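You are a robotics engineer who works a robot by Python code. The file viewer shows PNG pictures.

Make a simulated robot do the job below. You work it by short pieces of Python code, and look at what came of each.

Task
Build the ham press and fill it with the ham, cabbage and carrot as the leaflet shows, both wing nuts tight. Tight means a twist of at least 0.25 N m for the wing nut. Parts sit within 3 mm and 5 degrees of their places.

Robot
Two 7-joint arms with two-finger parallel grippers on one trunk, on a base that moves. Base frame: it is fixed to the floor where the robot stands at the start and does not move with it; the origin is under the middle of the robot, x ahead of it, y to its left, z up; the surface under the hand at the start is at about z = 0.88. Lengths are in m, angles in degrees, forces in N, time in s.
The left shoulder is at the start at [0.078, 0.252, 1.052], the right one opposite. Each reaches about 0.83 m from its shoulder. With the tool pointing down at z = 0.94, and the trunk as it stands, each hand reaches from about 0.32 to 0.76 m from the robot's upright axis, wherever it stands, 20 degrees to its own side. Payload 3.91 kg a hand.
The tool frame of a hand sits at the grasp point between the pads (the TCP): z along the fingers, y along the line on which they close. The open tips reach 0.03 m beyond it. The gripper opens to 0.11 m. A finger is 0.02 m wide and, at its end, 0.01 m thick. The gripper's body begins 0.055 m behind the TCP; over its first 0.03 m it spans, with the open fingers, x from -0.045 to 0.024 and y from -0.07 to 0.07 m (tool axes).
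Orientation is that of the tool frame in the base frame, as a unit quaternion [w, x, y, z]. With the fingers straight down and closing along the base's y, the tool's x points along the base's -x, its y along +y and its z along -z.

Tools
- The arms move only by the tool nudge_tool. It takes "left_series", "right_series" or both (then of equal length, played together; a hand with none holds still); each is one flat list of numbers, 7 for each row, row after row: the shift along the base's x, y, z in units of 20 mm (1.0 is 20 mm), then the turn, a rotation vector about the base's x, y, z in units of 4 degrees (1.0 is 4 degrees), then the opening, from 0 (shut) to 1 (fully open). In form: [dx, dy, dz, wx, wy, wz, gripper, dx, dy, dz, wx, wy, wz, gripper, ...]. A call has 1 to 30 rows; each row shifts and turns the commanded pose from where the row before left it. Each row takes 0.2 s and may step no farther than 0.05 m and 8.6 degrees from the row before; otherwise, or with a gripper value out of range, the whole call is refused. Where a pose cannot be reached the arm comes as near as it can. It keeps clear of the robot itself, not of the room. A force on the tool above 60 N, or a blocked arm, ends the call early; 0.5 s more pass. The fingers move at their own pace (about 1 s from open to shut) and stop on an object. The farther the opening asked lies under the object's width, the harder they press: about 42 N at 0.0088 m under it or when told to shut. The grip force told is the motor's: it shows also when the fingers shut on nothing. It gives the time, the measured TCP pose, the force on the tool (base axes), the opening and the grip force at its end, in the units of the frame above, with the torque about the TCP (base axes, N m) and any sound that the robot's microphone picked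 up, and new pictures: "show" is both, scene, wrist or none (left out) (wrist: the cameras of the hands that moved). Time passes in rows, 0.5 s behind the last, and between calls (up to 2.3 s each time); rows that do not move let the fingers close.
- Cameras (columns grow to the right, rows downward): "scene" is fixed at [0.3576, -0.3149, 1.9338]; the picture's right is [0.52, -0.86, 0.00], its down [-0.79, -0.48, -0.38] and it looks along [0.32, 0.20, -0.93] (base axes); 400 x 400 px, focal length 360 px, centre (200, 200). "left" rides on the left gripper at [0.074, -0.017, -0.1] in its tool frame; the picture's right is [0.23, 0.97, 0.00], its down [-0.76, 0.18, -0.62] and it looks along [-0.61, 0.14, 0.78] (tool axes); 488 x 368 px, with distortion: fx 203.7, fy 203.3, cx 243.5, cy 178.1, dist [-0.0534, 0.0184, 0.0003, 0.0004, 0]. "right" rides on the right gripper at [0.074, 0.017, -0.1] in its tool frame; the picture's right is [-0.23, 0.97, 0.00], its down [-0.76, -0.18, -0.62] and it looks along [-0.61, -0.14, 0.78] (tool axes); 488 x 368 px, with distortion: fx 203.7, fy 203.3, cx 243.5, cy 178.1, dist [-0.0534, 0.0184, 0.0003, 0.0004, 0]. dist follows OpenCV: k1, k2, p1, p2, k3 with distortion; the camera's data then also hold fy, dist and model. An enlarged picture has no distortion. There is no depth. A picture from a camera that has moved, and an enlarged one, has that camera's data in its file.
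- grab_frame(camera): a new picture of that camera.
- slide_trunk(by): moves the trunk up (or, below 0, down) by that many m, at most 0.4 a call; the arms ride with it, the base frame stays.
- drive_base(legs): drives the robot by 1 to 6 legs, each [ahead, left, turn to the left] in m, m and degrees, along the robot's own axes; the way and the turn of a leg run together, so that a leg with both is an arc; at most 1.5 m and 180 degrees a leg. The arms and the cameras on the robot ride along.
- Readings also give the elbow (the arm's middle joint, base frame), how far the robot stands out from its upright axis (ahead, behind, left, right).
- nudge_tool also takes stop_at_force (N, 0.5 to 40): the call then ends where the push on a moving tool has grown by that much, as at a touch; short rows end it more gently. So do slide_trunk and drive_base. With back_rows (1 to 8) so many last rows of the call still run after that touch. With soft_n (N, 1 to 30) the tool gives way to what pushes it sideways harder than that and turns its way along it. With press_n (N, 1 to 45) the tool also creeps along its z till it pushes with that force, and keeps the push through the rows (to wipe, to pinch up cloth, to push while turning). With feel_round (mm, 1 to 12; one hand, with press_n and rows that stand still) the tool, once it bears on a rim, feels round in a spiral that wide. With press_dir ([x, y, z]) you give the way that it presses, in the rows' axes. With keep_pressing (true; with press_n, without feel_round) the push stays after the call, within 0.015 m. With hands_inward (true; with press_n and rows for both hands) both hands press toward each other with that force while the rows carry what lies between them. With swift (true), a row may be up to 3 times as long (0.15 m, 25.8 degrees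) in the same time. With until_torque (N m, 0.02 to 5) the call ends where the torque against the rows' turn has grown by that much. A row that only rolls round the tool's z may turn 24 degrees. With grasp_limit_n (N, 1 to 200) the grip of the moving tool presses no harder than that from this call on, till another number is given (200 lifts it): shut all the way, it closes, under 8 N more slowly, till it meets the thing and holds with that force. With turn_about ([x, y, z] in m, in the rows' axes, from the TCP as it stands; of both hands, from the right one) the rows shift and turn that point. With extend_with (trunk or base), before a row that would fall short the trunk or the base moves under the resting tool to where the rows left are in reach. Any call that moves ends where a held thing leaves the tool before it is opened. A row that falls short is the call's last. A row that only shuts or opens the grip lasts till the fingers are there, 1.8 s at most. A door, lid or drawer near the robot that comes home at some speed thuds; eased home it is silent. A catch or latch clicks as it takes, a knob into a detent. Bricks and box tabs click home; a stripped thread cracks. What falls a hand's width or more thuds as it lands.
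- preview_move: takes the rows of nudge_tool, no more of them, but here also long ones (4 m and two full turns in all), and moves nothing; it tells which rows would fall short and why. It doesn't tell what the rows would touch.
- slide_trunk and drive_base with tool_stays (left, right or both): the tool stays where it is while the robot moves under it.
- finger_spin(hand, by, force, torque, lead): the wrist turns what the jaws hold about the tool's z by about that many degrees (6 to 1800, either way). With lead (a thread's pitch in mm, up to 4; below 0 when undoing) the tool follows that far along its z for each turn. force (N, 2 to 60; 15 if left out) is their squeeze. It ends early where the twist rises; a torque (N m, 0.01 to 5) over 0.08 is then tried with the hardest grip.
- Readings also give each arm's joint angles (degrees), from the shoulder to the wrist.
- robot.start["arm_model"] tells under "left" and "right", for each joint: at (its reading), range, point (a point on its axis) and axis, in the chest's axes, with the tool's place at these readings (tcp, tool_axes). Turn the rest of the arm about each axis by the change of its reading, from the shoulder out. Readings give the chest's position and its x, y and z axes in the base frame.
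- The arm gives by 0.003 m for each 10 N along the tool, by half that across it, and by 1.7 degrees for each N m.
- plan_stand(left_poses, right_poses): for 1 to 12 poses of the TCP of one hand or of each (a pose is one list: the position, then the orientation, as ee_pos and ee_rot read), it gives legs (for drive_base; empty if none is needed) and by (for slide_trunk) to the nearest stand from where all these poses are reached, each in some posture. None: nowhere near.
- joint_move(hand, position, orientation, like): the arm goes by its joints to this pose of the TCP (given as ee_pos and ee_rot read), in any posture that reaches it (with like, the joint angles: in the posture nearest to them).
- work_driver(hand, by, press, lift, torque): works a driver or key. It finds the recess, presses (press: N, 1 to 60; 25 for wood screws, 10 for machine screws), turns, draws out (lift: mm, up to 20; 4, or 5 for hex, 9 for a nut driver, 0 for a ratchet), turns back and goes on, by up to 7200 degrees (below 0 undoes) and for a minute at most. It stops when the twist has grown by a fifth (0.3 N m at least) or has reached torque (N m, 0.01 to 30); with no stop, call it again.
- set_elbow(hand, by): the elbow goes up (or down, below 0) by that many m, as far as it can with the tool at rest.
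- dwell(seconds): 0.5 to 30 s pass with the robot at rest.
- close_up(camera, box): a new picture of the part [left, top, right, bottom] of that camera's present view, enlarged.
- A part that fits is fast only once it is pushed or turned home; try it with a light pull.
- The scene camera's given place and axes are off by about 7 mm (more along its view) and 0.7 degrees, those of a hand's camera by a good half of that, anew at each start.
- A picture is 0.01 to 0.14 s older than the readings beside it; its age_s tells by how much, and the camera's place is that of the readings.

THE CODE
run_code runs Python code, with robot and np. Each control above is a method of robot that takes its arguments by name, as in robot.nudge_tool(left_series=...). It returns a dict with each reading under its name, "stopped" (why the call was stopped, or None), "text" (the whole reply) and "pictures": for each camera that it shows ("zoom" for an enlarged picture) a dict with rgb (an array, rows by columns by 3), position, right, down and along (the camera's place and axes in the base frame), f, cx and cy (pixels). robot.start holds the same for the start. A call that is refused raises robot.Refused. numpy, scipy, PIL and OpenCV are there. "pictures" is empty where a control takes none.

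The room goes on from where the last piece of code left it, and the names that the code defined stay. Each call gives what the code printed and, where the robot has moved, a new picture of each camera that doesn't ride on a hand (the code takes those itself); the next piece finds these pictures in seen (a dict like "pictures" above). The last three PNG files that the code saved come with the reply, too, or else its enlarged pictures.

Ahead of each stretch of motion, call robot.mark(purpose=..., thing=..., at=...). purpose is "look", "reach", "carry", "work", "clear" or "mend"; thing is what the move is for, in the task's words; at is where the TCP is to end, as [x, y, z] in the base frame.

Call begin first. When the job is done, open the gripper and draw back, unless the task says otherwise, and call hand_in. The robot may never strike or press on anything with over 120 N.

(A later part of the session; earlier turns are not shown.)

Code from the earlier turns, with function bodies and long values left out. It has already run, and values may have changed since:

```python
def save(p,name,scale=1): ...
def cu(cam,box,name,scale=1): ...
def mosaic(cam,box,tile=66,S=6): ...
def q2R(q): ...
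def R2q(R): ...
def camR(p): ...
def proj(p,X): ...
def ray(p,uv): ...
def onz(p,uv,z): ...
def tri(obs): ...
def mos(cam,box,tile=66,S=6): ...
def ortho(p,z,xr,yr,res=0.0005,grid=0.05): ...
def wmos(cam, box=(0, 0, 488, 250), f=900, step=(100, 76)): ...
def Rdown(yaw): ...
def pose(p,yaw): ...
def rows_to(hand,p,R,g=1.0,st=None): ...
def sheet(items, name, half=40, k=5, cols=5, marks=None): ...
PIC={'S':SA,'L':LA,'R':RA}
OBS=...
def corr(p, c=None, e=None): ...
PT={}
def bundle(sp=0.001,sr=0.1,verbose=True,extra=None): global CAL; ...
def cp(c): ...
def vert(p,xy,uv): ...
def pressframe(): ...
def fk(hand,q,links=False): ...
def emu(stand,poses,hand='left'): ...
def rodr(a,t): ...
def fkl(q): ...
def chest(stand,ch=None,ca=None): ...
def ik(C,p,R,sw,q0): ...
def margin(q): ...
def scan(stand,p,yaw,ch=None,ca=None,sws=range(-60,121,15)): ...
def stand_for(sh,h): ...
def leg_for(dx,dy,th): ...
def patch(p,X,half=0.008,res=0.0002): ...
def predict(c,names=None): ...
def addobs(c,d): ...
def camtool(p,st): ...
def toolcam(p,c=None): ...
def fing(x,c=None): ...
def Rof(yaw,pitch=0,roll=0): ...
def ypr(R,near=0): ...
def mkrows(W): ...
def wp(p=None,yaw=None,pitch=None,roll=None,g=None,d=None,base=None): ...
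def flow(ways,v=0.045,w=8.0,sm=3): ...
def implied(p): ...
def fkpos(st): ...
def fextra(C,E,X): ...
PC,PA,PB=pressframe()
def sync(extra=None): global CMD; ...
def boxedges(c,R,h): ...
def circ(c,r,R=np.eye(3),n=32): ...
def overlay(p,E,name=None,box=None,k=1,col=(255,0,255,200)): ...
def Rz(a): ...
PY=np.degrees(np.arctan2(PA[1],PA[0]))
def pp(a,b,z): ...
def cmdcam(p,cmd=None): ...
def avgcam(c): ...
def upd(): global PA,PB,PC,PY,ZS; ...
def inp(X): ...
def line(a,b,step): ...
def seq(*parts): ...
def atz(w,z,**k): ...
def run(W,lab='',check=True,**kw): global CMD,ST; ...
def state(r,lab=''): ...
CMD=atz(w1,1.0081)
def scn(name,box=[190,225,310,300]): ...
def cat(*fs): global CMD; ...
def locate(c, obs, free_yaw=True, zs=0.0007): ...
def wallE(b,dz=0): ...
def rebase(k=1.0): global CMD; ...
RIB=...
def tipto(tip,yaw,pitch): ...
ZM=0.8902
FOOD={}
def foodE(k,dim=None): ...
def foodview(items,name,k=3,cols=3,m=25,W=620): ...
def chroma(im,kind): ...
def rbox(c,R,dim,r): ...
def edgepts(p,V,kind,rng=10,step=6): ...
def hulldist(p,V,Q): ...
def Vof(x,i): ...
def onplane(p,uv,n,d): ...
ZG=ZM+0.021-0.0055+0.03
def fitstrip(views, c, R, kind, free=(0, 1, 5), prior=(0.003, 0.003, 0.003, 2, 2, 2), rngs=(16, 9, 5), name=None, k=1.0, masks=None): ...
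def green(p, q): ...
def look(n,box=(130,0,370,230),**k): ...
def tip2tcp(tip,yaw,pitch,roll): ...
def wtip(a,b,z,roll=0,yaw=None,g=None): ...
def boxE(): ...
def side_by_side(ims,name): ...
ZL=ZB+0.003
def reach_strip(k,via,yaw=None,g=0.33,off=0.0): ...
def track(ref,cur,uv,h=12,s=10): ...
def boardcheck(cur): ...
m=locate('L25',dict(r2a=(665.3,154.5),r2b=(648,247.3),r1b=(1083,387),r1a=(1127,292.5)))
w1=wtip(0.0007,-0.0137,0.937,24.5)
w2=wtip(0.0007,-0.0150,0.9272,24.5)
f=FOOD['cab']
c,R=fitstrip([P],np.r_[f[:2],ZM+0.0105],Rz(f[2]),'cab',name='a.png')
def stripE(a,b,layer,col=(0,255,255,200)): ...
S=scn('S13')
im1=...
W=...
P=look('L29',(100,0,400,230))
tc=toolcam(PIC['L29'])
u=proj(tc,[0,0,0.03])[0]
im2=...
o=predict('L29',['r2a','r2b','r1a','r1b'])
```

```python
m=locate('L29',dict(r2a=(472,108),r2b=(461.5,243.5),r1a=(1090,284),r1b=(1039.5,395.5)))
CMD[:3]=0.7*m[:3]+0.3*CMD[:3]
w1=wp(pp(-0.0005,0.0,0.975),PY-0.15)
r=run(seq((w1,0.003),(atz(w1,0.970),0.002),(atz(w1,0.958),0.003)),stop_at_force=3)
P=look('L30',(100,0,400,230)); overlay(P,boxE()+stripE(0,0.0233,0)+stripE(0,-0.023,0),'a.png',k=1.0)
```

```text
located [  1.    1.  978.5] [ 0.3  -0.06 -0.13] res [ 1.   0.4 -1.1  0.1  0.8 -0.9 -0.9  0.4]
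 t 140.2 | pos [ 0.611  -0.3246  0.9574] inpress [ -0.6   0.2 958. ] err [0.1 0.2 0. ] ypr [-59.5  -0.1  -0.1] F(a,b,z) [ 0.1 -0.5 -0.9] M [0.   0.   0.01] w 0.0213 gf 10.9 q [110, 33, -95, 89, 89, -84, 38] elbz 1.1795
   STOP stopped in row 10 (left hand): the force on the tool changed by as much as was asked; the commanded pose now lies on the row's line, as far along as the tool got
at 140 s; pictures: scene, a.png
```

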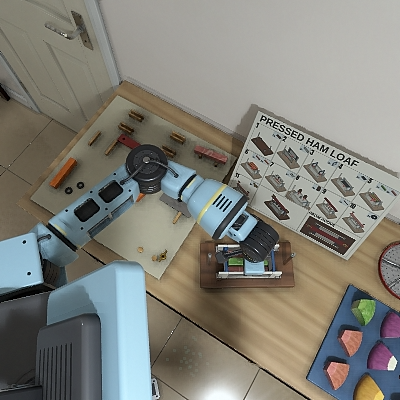

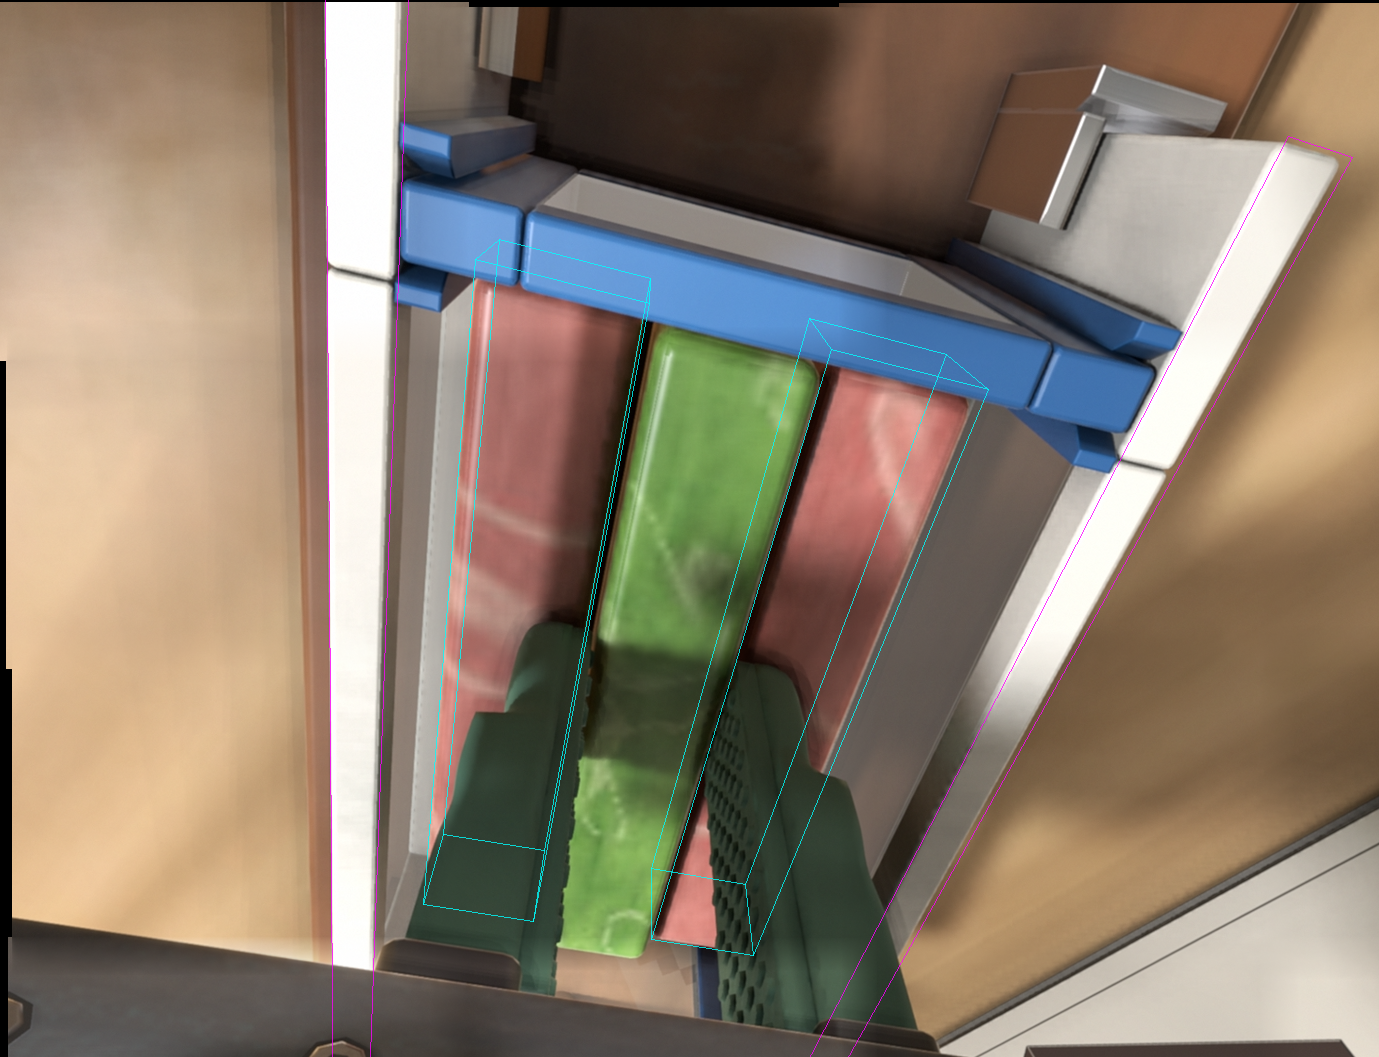

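```python
robot.mark(purpose='clear',thing='cabbage',at=[float(v) for v in pp(0,0,1.02)])
r=run([wp(g=0.235,d=[0,0,0.0005])])
robot.mark(purpose='reach',thing='carrot',at=[FOOD['car1'][0],FOOD['car1'][1],ZG])
p=reach_strip('car1',[atz(CMD,1.02,g=0.235),wp(pp(-0.04,0.10,1.04),PY+8,g=0.33),wp([0.675,-0.02,1.02],-22,0,0,0.33)])
P=look('L31'); f=FOOD['car1']
c,R=fitstrip([P],np.r_[f[:2],ZM+0.0105],Rz(f[2]),'car',name='a.png'); print(c,CMD)
S=scn('S14'); overlay(S,boxE()+stripE(0,0.023,0)+stripE(0,-0.023,0)+stripE(0,0,0),'b.png',box=(130,80,600,350),k=3.5); boardcheck(S)
```

```text
t 140.5 | pos [ 0.6111 -0.3245  0.9574] inpress [ -0.6   0.3 958. ] err [ 0.2  0.2 -0.5] ypr [-59.3  -0.1  -0.2] F(a,b,z) [0.  0.8 0.1] M [ 0.    0.   -0.03] w 0.0254 gf 0.3 q [110, 33, -95, 89, 89, -84, 38] elbz 1.1795
 t 144.1 | pos [0.6679 0.059  0.9378] inpress [-300.4  245.7  937.6] err [0.1 0.1 0.9] ypr [-11.7  -0.    0.2] F(a,b,z) [-0.4 -0.3 -0.3] M [-0.   -0.02 -0.02] w 0.0355 gf 0.1 q [107, 97, -97, 120, 85, -80, 53] elbz 1.1795
  rebase [0.6 0.1 1.3] [ 0.03 -0.22  0.13]
  strip fit d(mm,deg) [-0.96  0.01  0.    0.    0.   -0.46] n [61] med 0.4
[0.667  0.059  0.9007] [  0.6683   0.0588   0.9378 -11.7571   0.       0.       0.33  ]
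rod1 [0.0, -0.0] 1.00 | rod2 [0.0, -0.0] 1.00 | s1 [0.0, -0.0] 0.96 | s3 [0.0, -0.0] 0.91 | s2 [0.0, -0.0] 1.00 | s4 [-0.12, 0.12] 0.93 | cornerNL [0.0, -0.0] 1.00 | cornerNR [0.0, -0.0] 1.00 | cornerFR [0.0, -0.0] 1.00 | w1L [0.8, -0.69] 1.00 | w1R [0.8, -0.46] 1.00 | w2L [-0.12, 0.12] 1.00 | w2R [-0.12, 0.46] 1.00 |
at 144 s; pictures: scene, a.png, b.png
```

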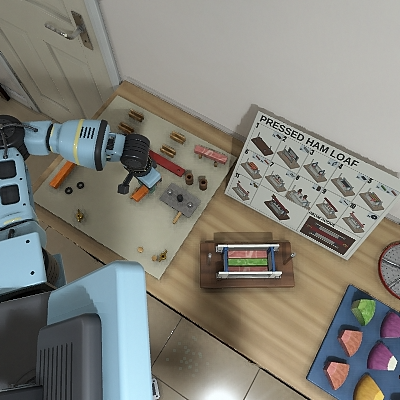

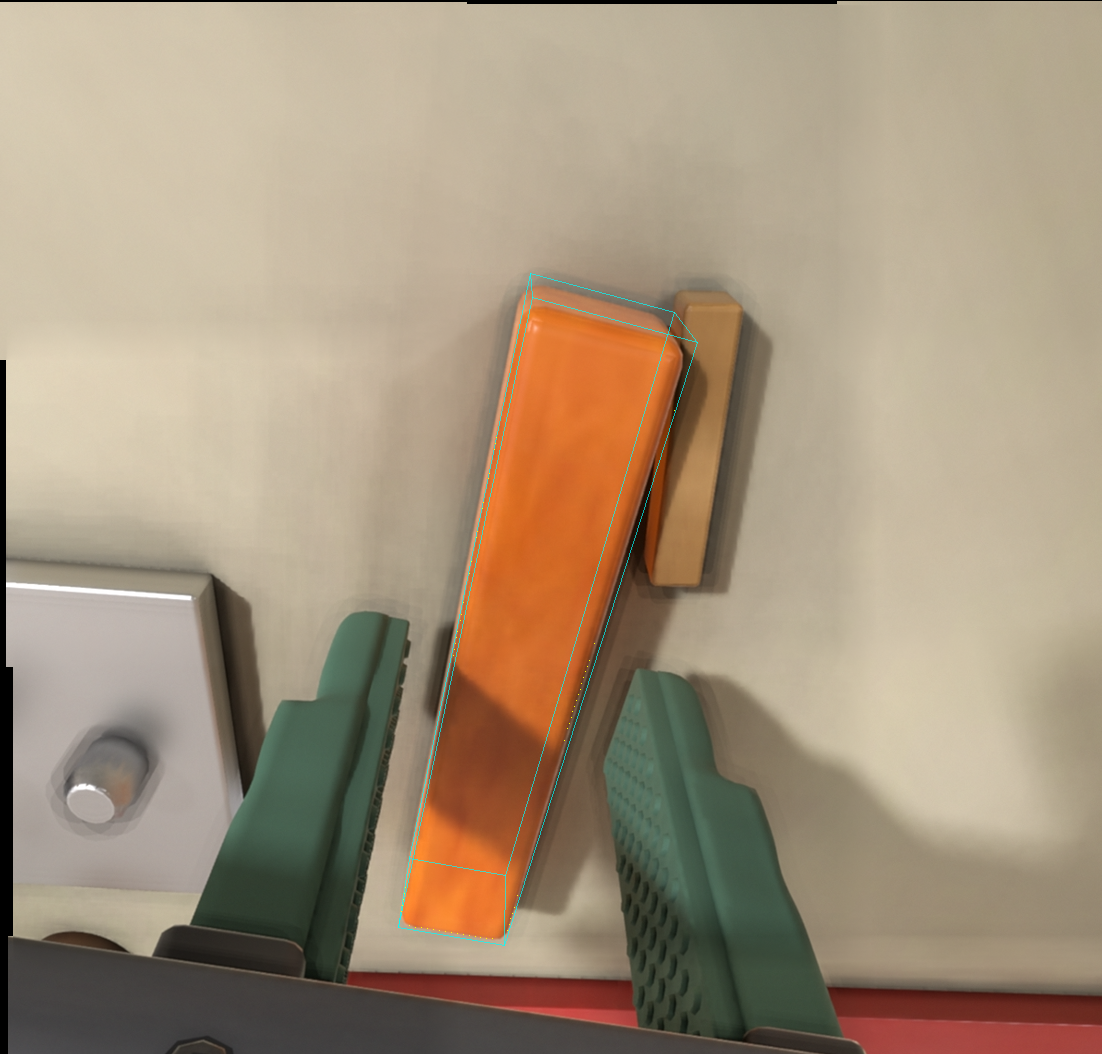

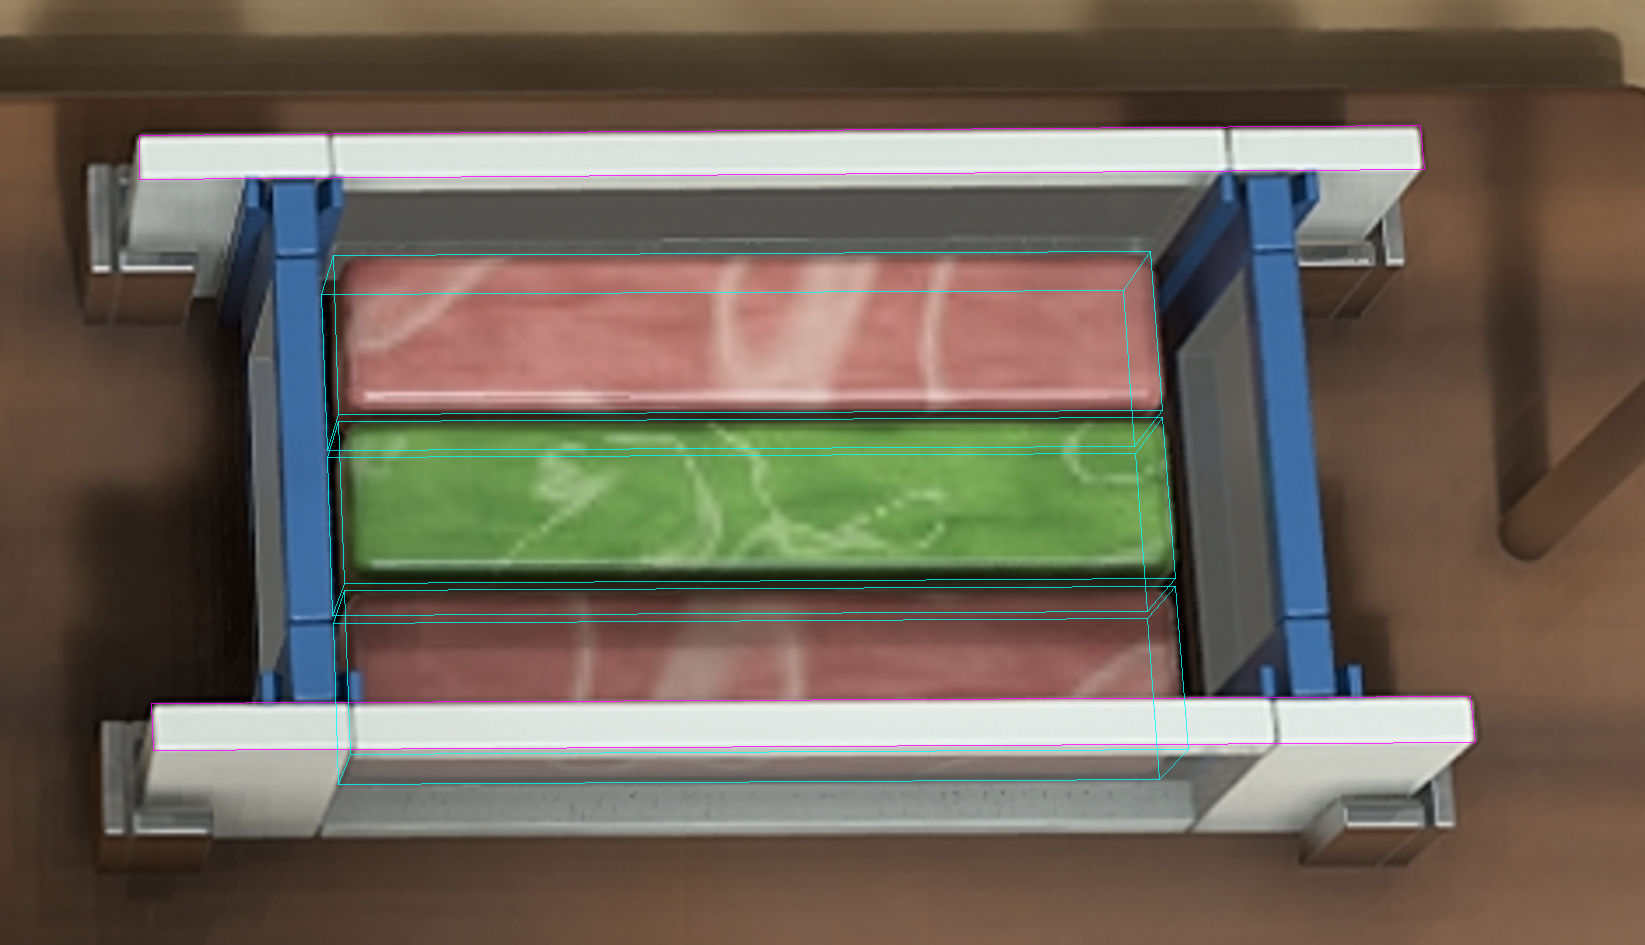

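```python
r=run([wp([f[0]-0.0002,f[1]-0.0002,ZG],g=0.3)]); r=run([wp(g=0)],grasp_limit_n=10)
def inhand(n,z=0.035):
    tc=toolcam(PIC[n]); u=proj(tc,[0,0,0.03])[0]
    return overlay(tc,boxedges([0,0,z],np.eye(3),[0.056,0.011,0.011]),box=(u[0]-160,u[1]-420,u[0]+220,u[1]+300),k=1.3,col=(0,255,255,150))
robot.mark(purpose='carry',thing='carrot',at=[float(v) for v in wtip(0,0.0148,0.949,-26)[:3]])
W=flow([wp(d=[0.0,0,0.05]),wp([0.67,-0.05,1.035],-28),wtip(-0.03,0.11,1.02,-12,PY+6),wtip(0,0.014,1.015,-26),wtip(0,0.0095,0.992,-26)],v=0.04,w=7)
r=run(W); rebase(0.7)
P=look('L32',(100,0,400,230)); side_by_side([inhand('L19'),inhand('L32')],'c.png')
overlay(P,boxE(),'a.png',k=1.0)
o=predict('L32',['r2a','r2b','r1a','r1b','r2c']); print(o)
sheet([(PIC['L32'],uv,n) for n,uv in o.items()],'b.png',half=30,k=6,cols=5)
```

```text
t 144.8 | pos [0.6669 0.0584 0.9351] inpress [-300.5  244.7  935. ] err [-0.6 -0.1 -0.7] ypr [-11.7  -0.    0.2] F(a,b,z) [ 1.1  0.6 -0.1] M [-0.01  0.01 -0.01] w 0.0354 gf 0.2 q [106, 97, -97, 120, 85, -79, 53] elbz 1.1852
 t 146.2 | pos [0.6669 0.0583 0.9351] inpress [-300.5  244.6  935. ] err [-0.6 -0.2 -0.7] ypr [-11.7  -0.    0.2] F(a,b,z) [ 0.2 -0.   0.1] M [ 0.08 -0.01 -0.02] w 0.0214 gf 11.6 q [106, 97, -97, 120, 85, -79, 53] elbz 1.1852
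 t 149.7 | pos [ 0.6075 -0.3259  1.0177] inpress [  -1.1   -4.5 1017.9] err [-1.3  0.5 -1.1] ypr [-59.2  -0.2 -25.9] F(a,b,z) [ 0.3 -0.5 -1.1] M [-0.02 -0.02  0.02] w 0.0213 gf 11.4 q [118, 23, -100, 91, 79, -103, 48] elbz 1.221
  rebase [-0.9 -0.1 -1. ] [-0.03 -0.25 -0.01]
{'r2a': array([376.5331,  86.3668]), 'r2b': array([372.5258, 203.0781]), 'r1a': array([828.9442, 201.7049]), 'r1b': array([803.9385, 288.4602]), 'r2c': array([357.1698, 895.1458])}
at 150 s; pictures: scene, c.png, a.png, b.png
```

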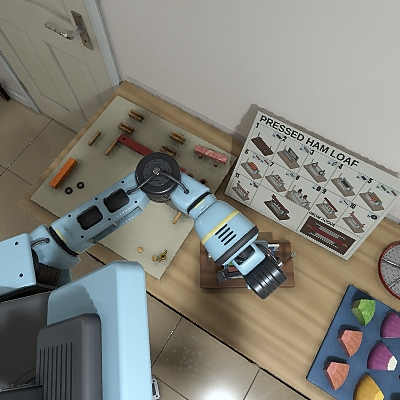

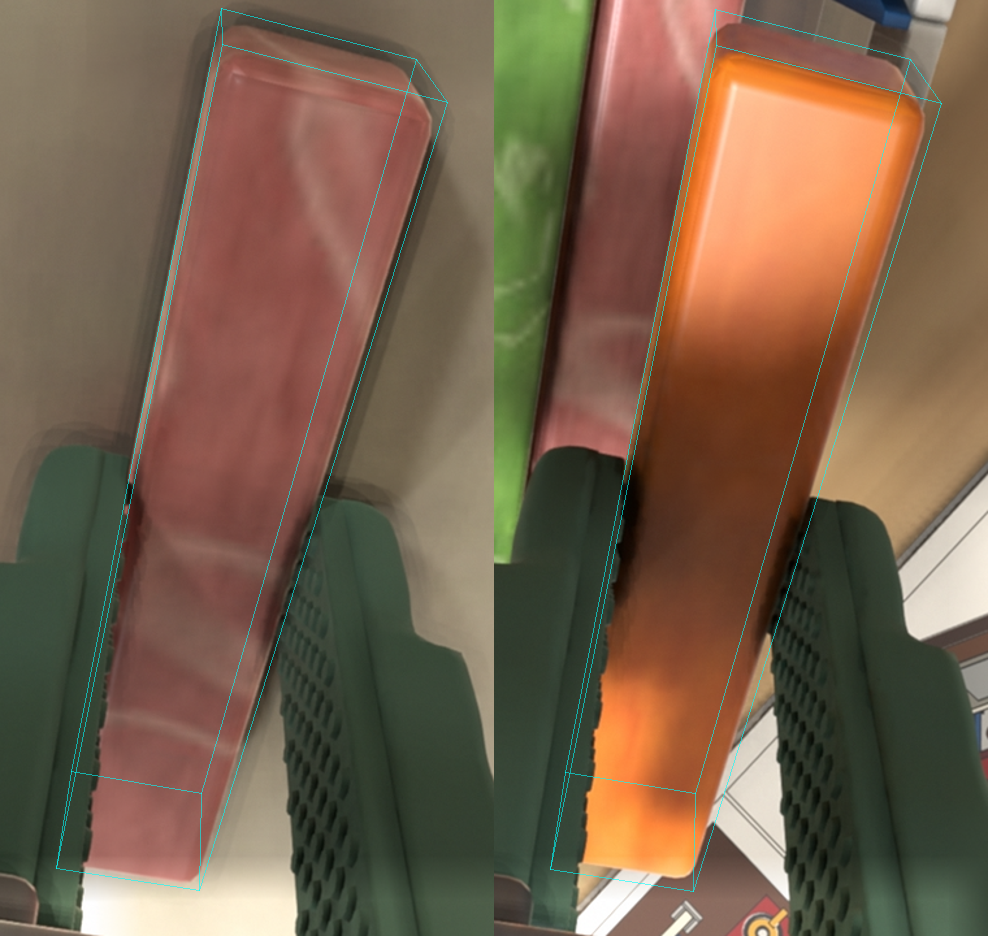

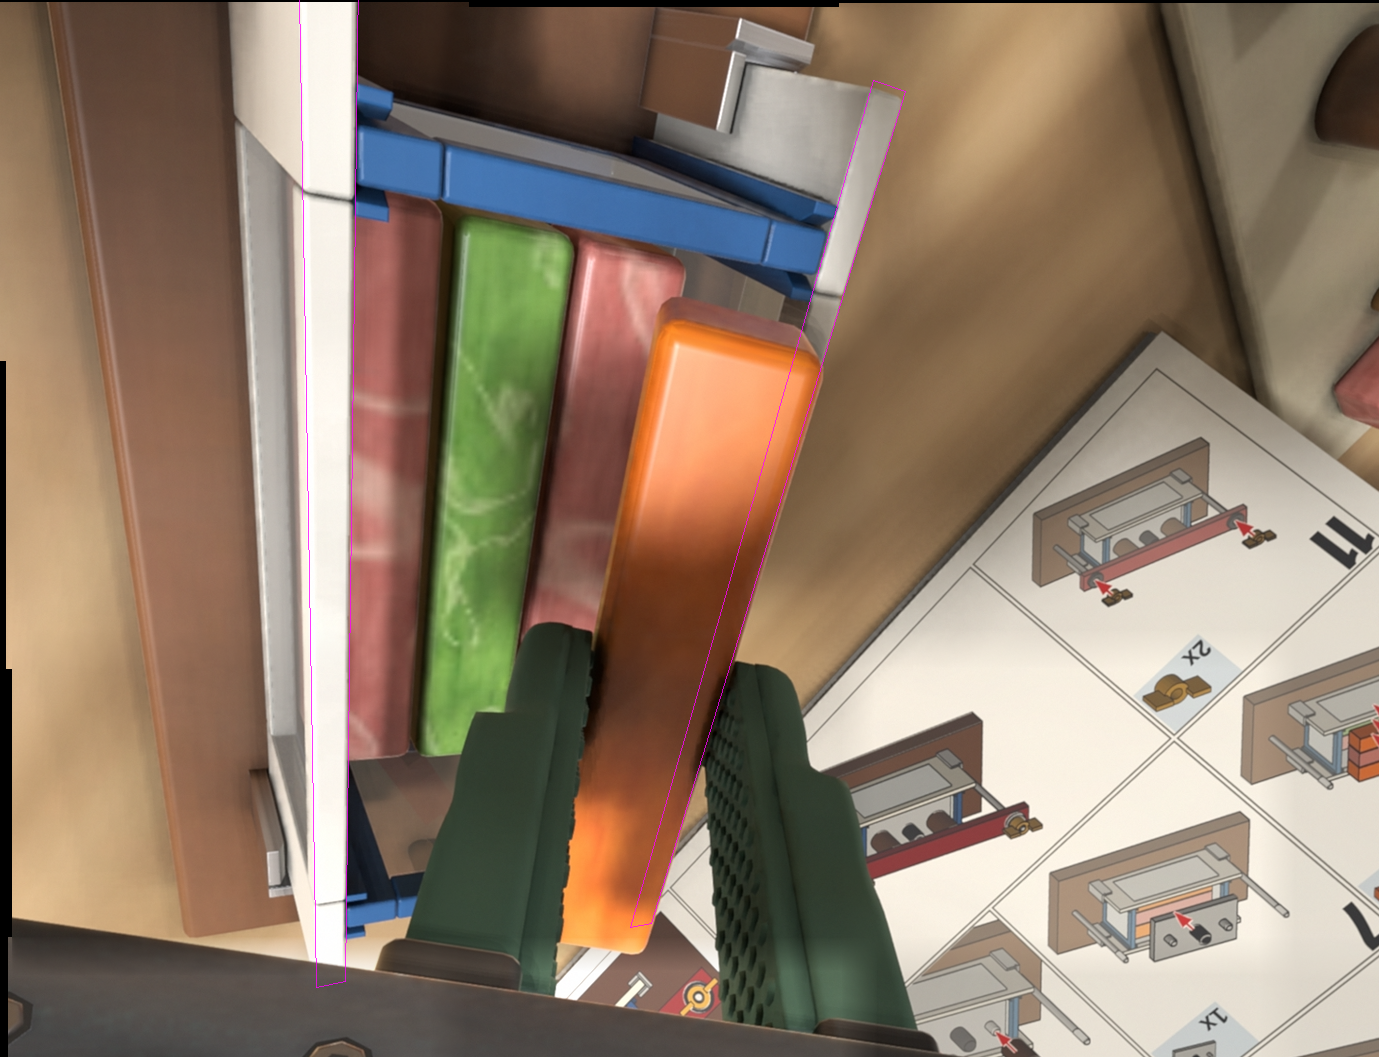

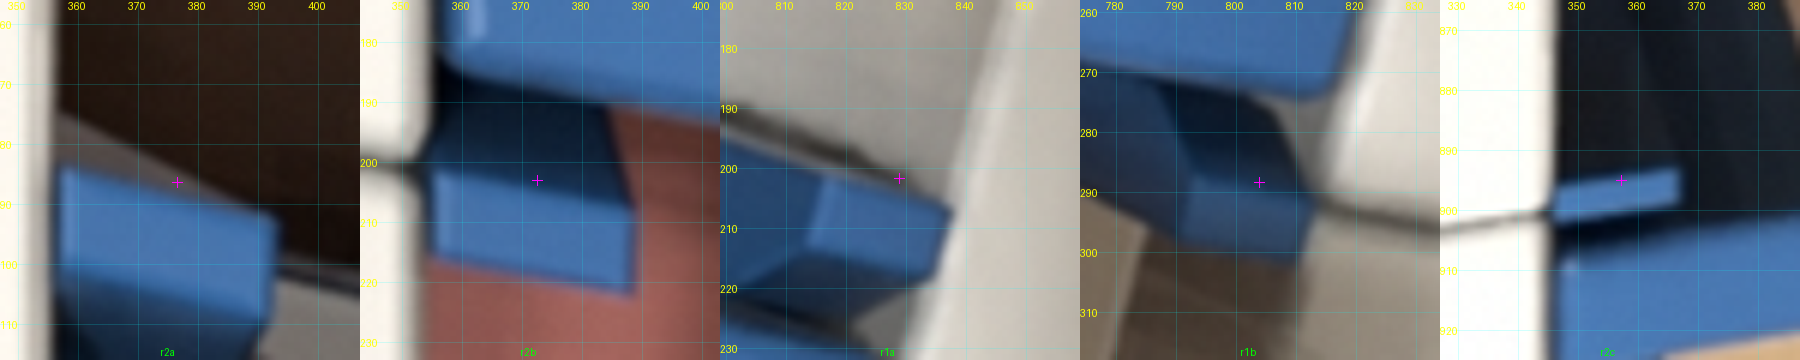

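```python
m=locate('L32',dict(r2a=(375,96.3),r2b=(372,211.7),r1a=(825.5,209.7),r1b=(802,294.7),r2c=(356.5,897.3)))
CMD[:3]=0.7*m[:3]+0.3*CMD[:3]
w1=wtip(0.0005,0.0138,0.958,-26); w2=wtip(0.0005,0.0150,0.9485,-26)
r=run(seq((w1,0.005),(w2,0.002)),stop_at_force=3)
P=look('L33',(100,0,400,230)); overlay(P,boxE(),'a.png',k=0.9)
```

```text
located [  -1.    -4.5 1018.5] [  0.01  -0.14 -25.98] res [ 0.6  0.1 -0.3  0.   0.4 -0.7 -0.8  0.3 -0.   0.4]
 t 152.6 | pos [ 0.6132 -0.3241  0.9747] inpress [ -0.1   1.9 974.8] err [-0.3  0.5 -0.7] ypr [-59.2  -0.2 -25.8] F(a,b,z) [-0.6  0.1 -1.6] M [-0.03 -0.02  0.01] w 0.0213 gf 11.6 q [114, 23, -101, 90, 76, -99, 49] elbz 1.1982
at 153 s; pictures: scene, a.png
```

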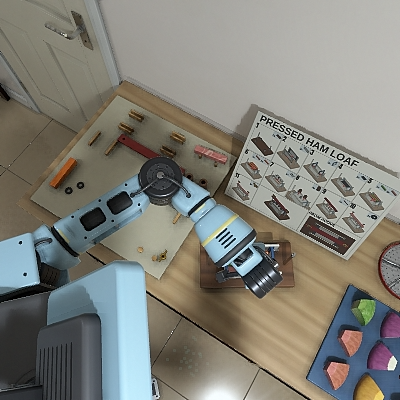

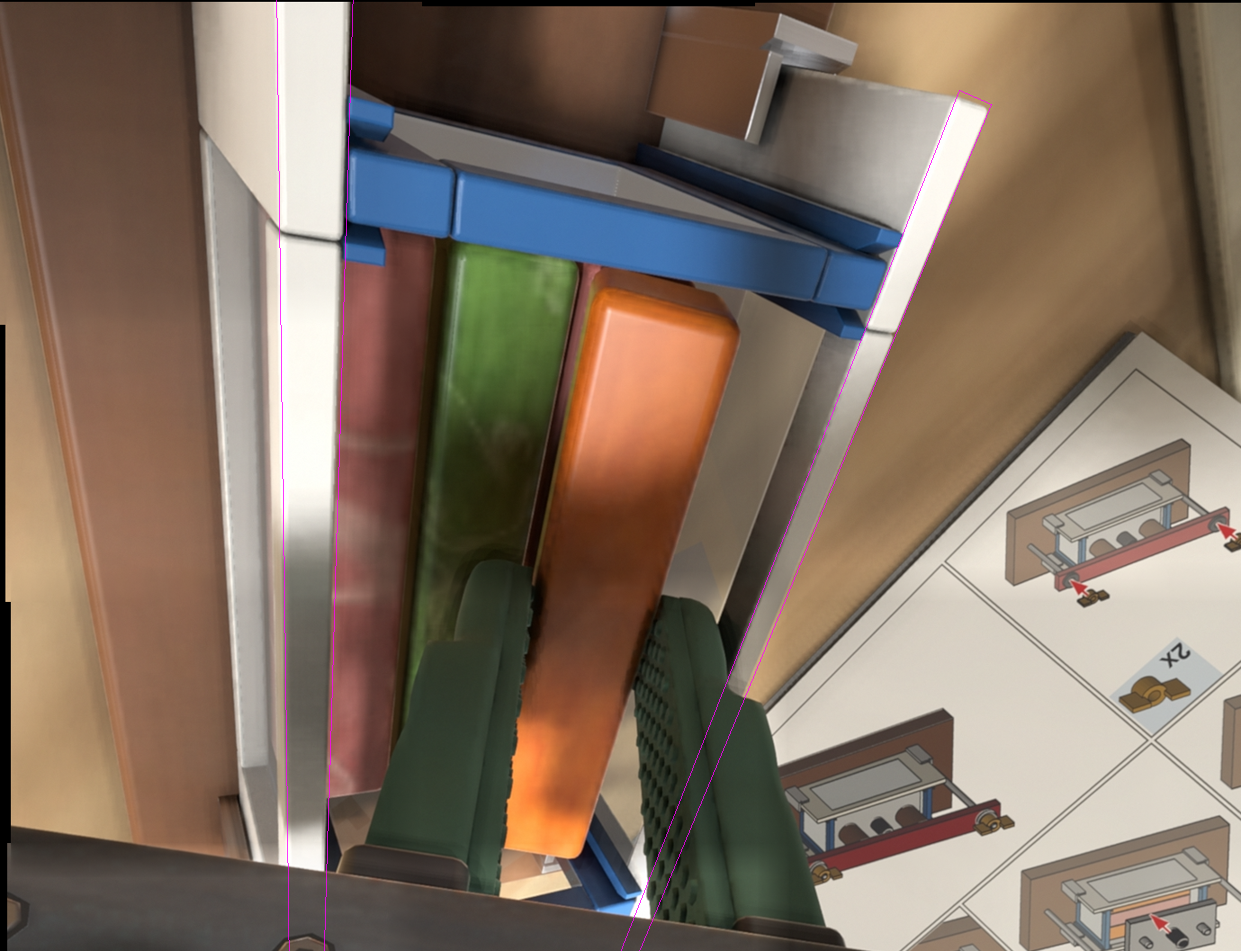

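```python
robot.mark(purpose='clear',thing='carrot',at=[float(v) for v in wtip(0,0.005,0.99,-26)[:3]])
r=run([wp(g=0.226)])
r=run(flow([wp(d=-0.0025*PB+[0,0,0.014]),wp(d=-0.008*PB+[0,0,0.038])],v=0.012,sm=2)[:-1])
robot.mark(purpose='reach',thing='second carrot',at=[FOOD['car2'][0],FOOD['car2'][1],ZG])
p=reach_strip('car2',[wtip(0,0.006,1.015,-20,g=0.25),wtip(-0.04,0.11,1.02,-5,PY+5,g=0.33),wp([0.66,0.1,1.03],-25,0,0,0.33),wp([0.59,0.29,1.01],-3,0,0,0.33)])
P=look('L34'); f=FOOD['car2']
c,R=fitstrip([P],np.r_[f[:2],ZM+0.0105],Rz(f[2]),'car',name='a.png'); print(c,CMD)
S=scn('S15'); overlay(S,boxE()+stripE(0,0.023,1),'b.png',box=(130,80,600,350),k=3.5); boardcheck(S)
```

```text
t 153.0 | pos [ 0.6135 -0.3246  0.9749] inpress [  0.6   2.  975. ] err [ 0.2  0.  -0.5] ypr [-59.3   0.1 -25.7] F(a,b,z) [ 0.   0.  -0.2] M [0.04 0.   0.02] w 0.0241 gf 0.1 q [114, 23, -101, 90, 76, -100, 48] elbz 1.197
 t 154.2 | pos [ 0.6077 -0.3273  1.01  ] inpress [   0.2   -4.8 1009.7] err [0.1 0.4 0.9] ypr [-59.3   0.  -25.8] F(a,b,z) [-0.3  0.2  0.7] M [-0.04  0.03 -0.02] w 0.0241 gf 0.1 q [118, 23, -100, 90, 79, -102, 48] elbz 1.2173
 t 158.9 | pos [0.5725 0.3187 0.9368] inpress [-572.7  297.2  936.6] err [-0.4  0.6 -0.1] ypr [ 0.7  0.3 -0.1] F(a,b,z) [-1.1 -0.1 -1. ] M [ 0.01  0.   -0.02] w 0.0366 gf 0.0 q [120, 141, -102, 118, 81, -88, 20] elbz 1.1414
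  rebase [ 0.2  0.1 -0.1] [-0.04  0.31 -0.1 ]
  strip fit d(mm,deg) [-1.3  -0.89  0.    0.    0.    0.04] n [82] med 0.3
[0.5715 0.3175 0.9007] [0.573  0.3185 0.9366 0.7947 0.     0.     0.33  ]
rod1 [0.0, -0.0] 1.00 | rod2 [0.0, -0.0] 0.99 | s1 [0.0, -0.0] 0.96 | s3 [0.0, -0.0] 0.91 | s2 [0.0, -0.0] 0.99 | s4 [-0.12, 0.12] 0.93 | cornerNL [0.0, -0.0] 0.99 | cornerNR [0.0, -0.0] 1.00 | cornerFR [0.0, -0.0] 1.00 | w1L [0.8, -0.23] 1.00 | w1R [0.8, -0.23] 0.99 | w2L [-0.12, 0.12] 1.00 | w2R [-0.12, 0.46] 1.00 |
at 159 s; pictures: scene, a.png, b.png
```

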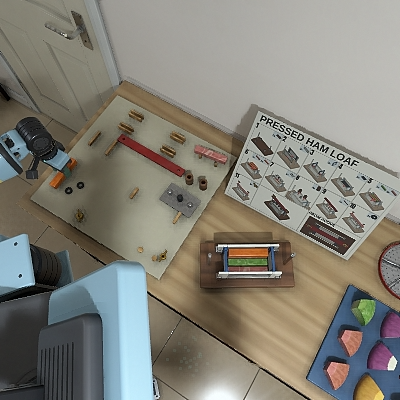

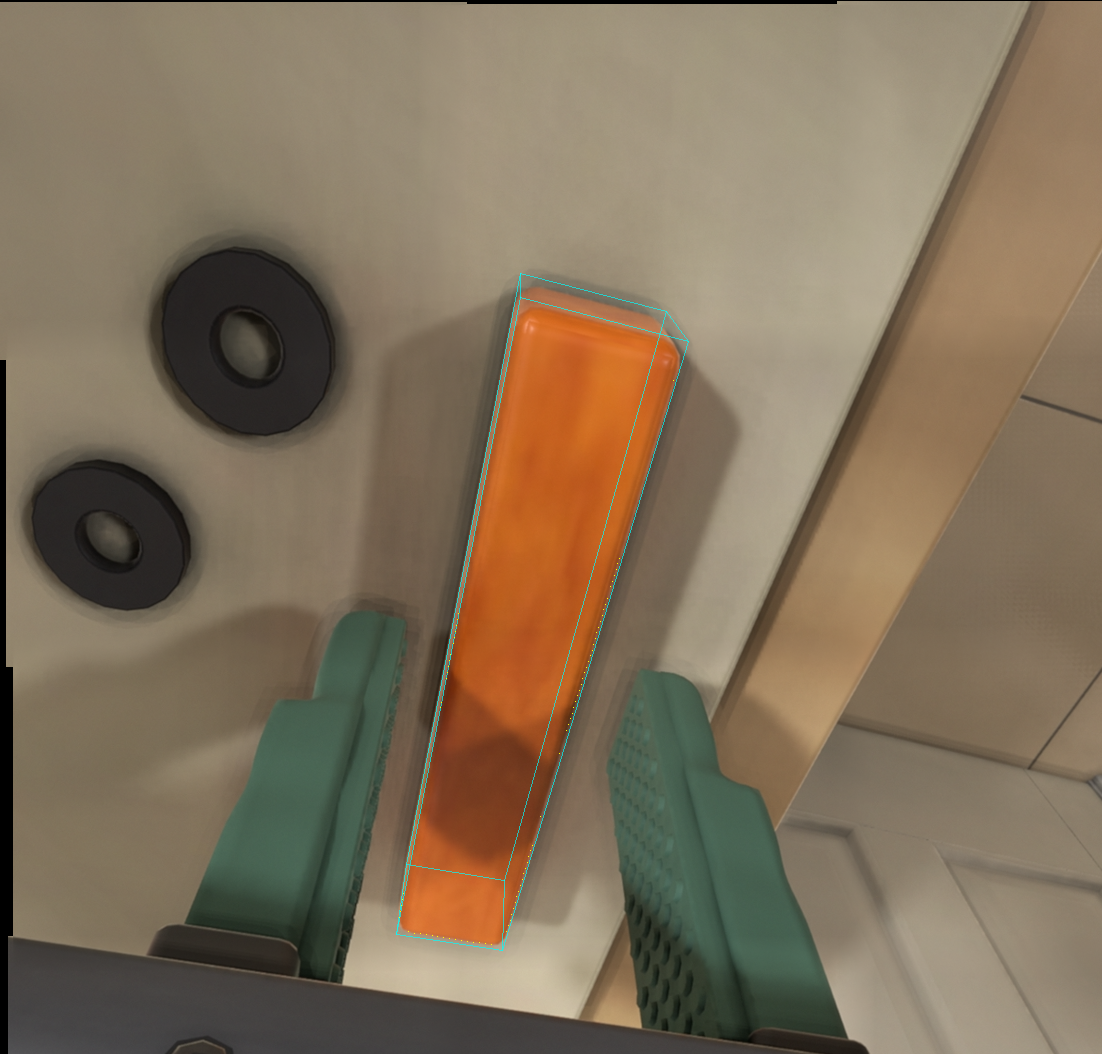

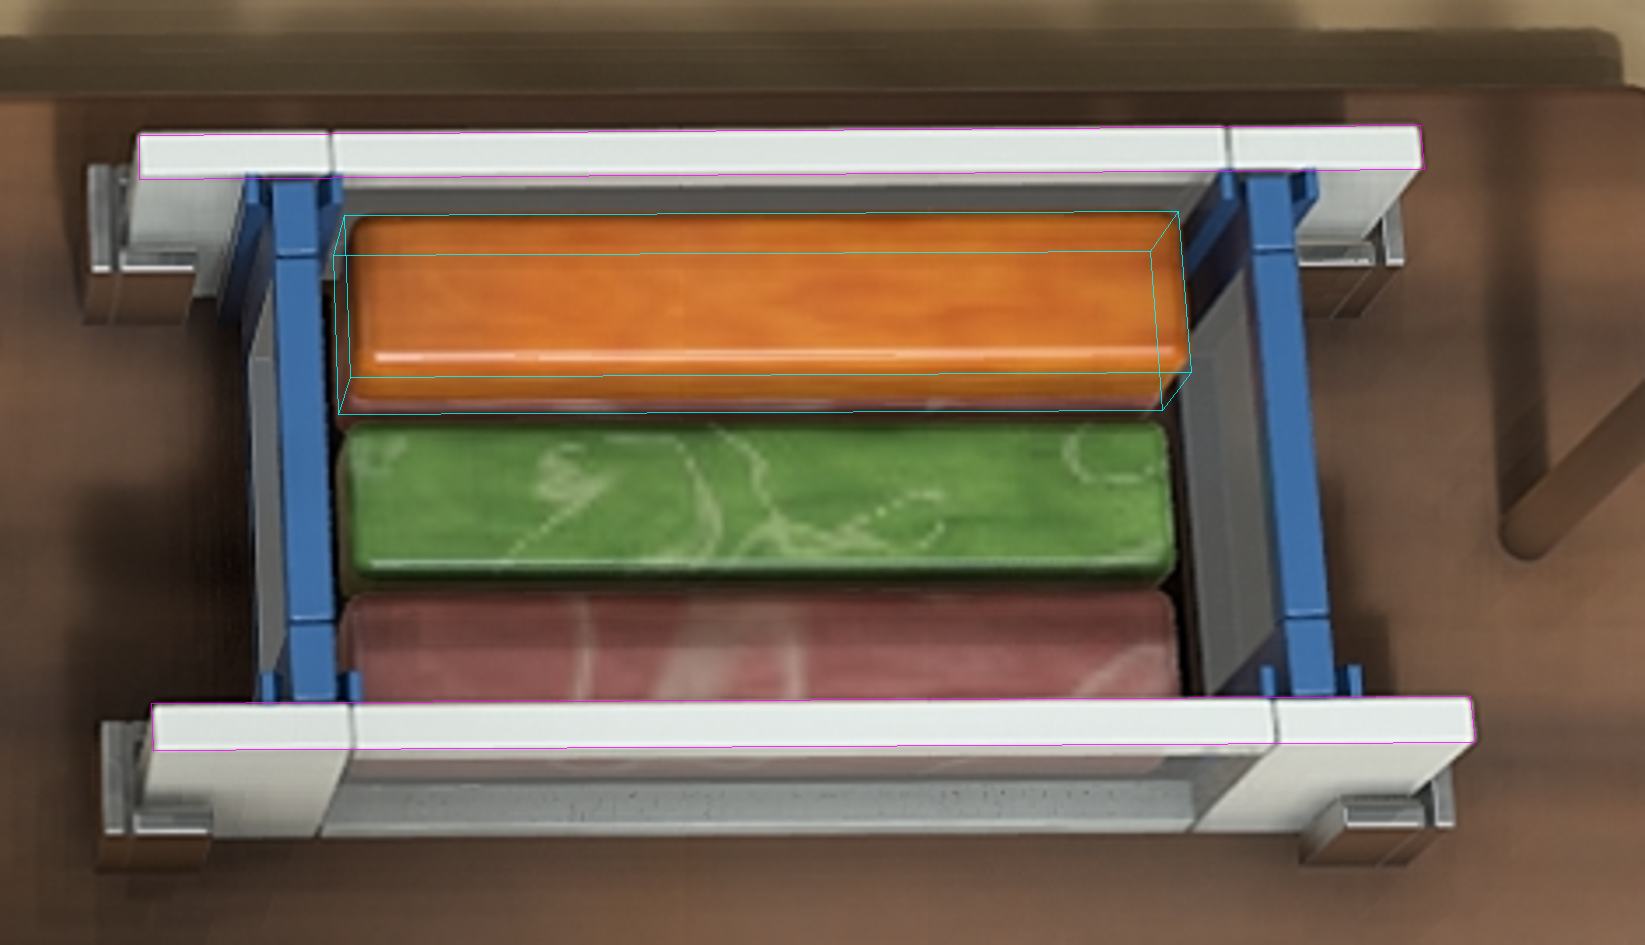

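```python
import inspect
robot.mark(purpose='reach',thing='carrot',at=[0.572,0.3178,ZG])
run([wp([0.572,0.3178,ZG],g=0.3)]); r=run([wp(g=0)],grasp_limit_n=10)
hov=wtip(0.0005,-0.0095,0.992,26)
robot.mark(purpose='carry',thing='carrot',at=wtip(0.0005,-0.0150,0.9485,26)[:3].tolist())
W=cat(lambda:flow([wp(d=[0,0,0.03]),wp([0.59,0.29,1.0]),wp([0.66,0.1,1.035],-25),wtip(-0.03,0.10,1.02,12),wtip(0,-0.003,1.015,26),hov]))
r=run(W); rebase(0.7)
c=look('c2h',box=(60,0,420,300))
pr=predict('c2h',['r1a','r1b','r1c','r1d','r2a','r2b','r2c','r2d','rod1t','rod2t']); print(pr)
sheet([(c,uv,n) for n,uv in pr.items()],'a.png',half=30,k=4)
save(c,'b.png',0.6)
```

```text
t 159.6 | pos [0.5723 0.3188 0.9356] inpress [-572.8  296.6  935.4] err [-0.1  1.  -0.3] ypr [ 0.7  0.3 -0.1] F(a,b,z) [ 0.7 -0.6  0.5] M [ 0.01 -0.01  0.  ] w 0.0336 gf 0.1 q [120, 141, -102, 118, 81, -88, 20] elbz 1.1413
 t 160.8 | pos [0.5723 0.319  0.9357] inpress [-573.2  297.   935.6] err [ 0.   1.4 -0.1] ypr [0.6 0.1 0.2] F(a,b,z) [ 0.1  0.  -0.1] M [-0.04 -0.    0.04] w 0.0216 gf 11.1 q [120, 141, -102, 118, 81, -88, 20] elbz 1.141
 t 164.9 | pos [ 0.6134 -0.326   1.0207] inpress [   2.     1.8 1020.2] err [-0.8 -2.3  1.3] ypr [-59.1  -0.2  25.9] F(a,b,z) [ 0.2  0.7 -0.9] M [-0.01  0.01 -0.05] w 0.0212 gf 11.4 q [109, 39, -86, 83, 111, -81, 24] elbz 1.1811
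  rebase [-0.3 -2.1  1.9] [ 0.03 -0.19 -0.11]
{'r1a': array([1338.6438,  280.3322]), 'r1b': array([1291.9262,  374.8129]), 'r1c': array([1007.9859,  956.9182]), 'r1d': array([991.2211, 990.9753]), 'r2a': array([887.2325, 149.1222]), 'r2b': array([867.5696, 238.9364]), 'r2c': array([748.3888, 827.0362]), 'r2d': array([741.1714, 862.3969]), 'rod2t': array([ 705.0102, 1212.0822])}
at 165 s; pictures: scene, a.png, b.png
```

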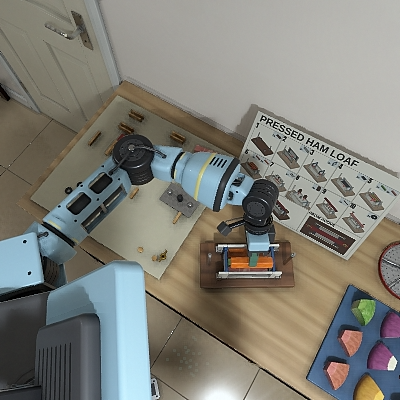

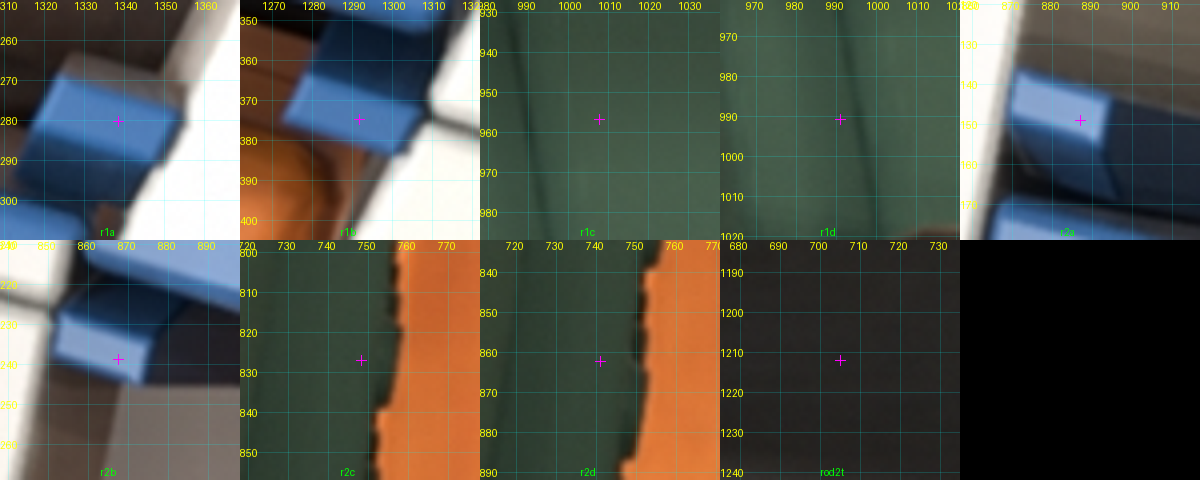

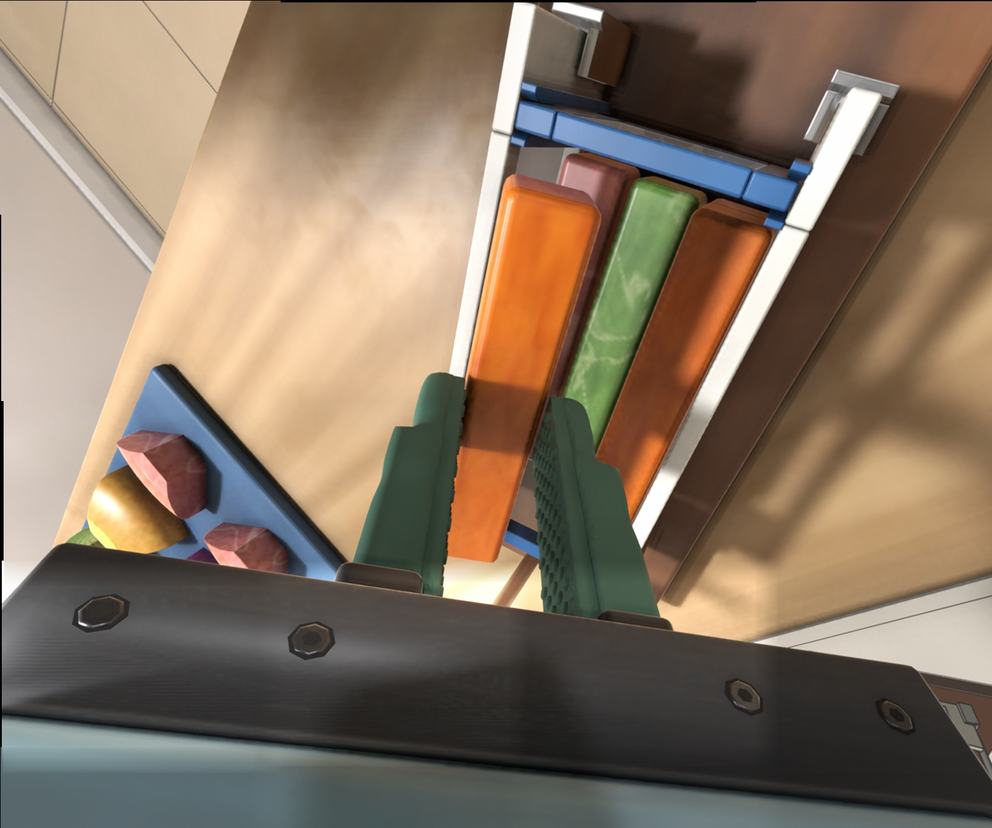

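```python
m=locate('c2h',{'r1a':(1335,280.5),'r1b':(1291,373.5),'r2a':(882,145),'r2b':(863,236.5)})
print(inp(CMD[:3]))
im=inhand('c2h'); print(type(im))
try: im.save('a.png')
except Exception as e: print(e)
```

```text
located [   2.1    3.3 1019.6] [ 0.16 -0.12 25.93] res [ 1.3 -1.4 -1.8  0.7  0.7  0.9 -0.1 -0.1]
[   1.7    2.7 1020.3]
<class 'PIL.Image.Image'>
at 165 s; pictures: a.png
```

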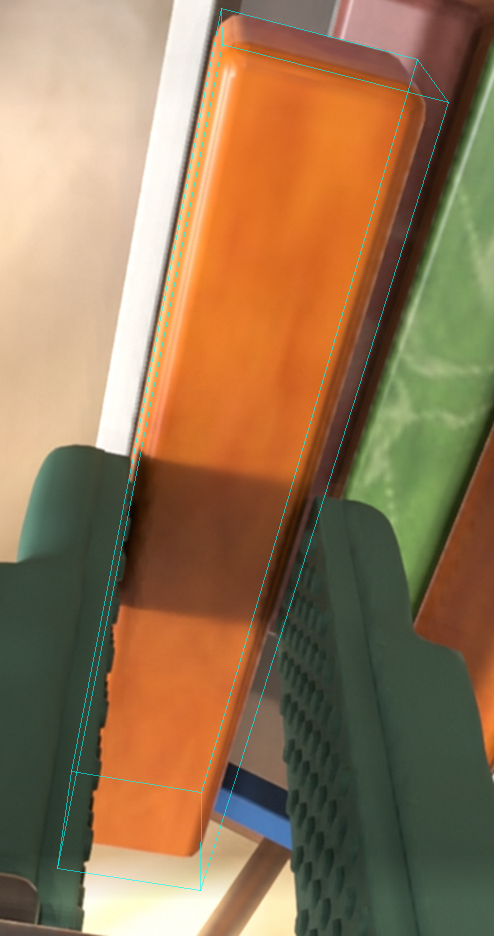

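```python
side_by_side([inhand('L28'),inhand('L33'),inhand('c2h')],'a.png')
```

```text
at 165 s; pictures: a.png
```

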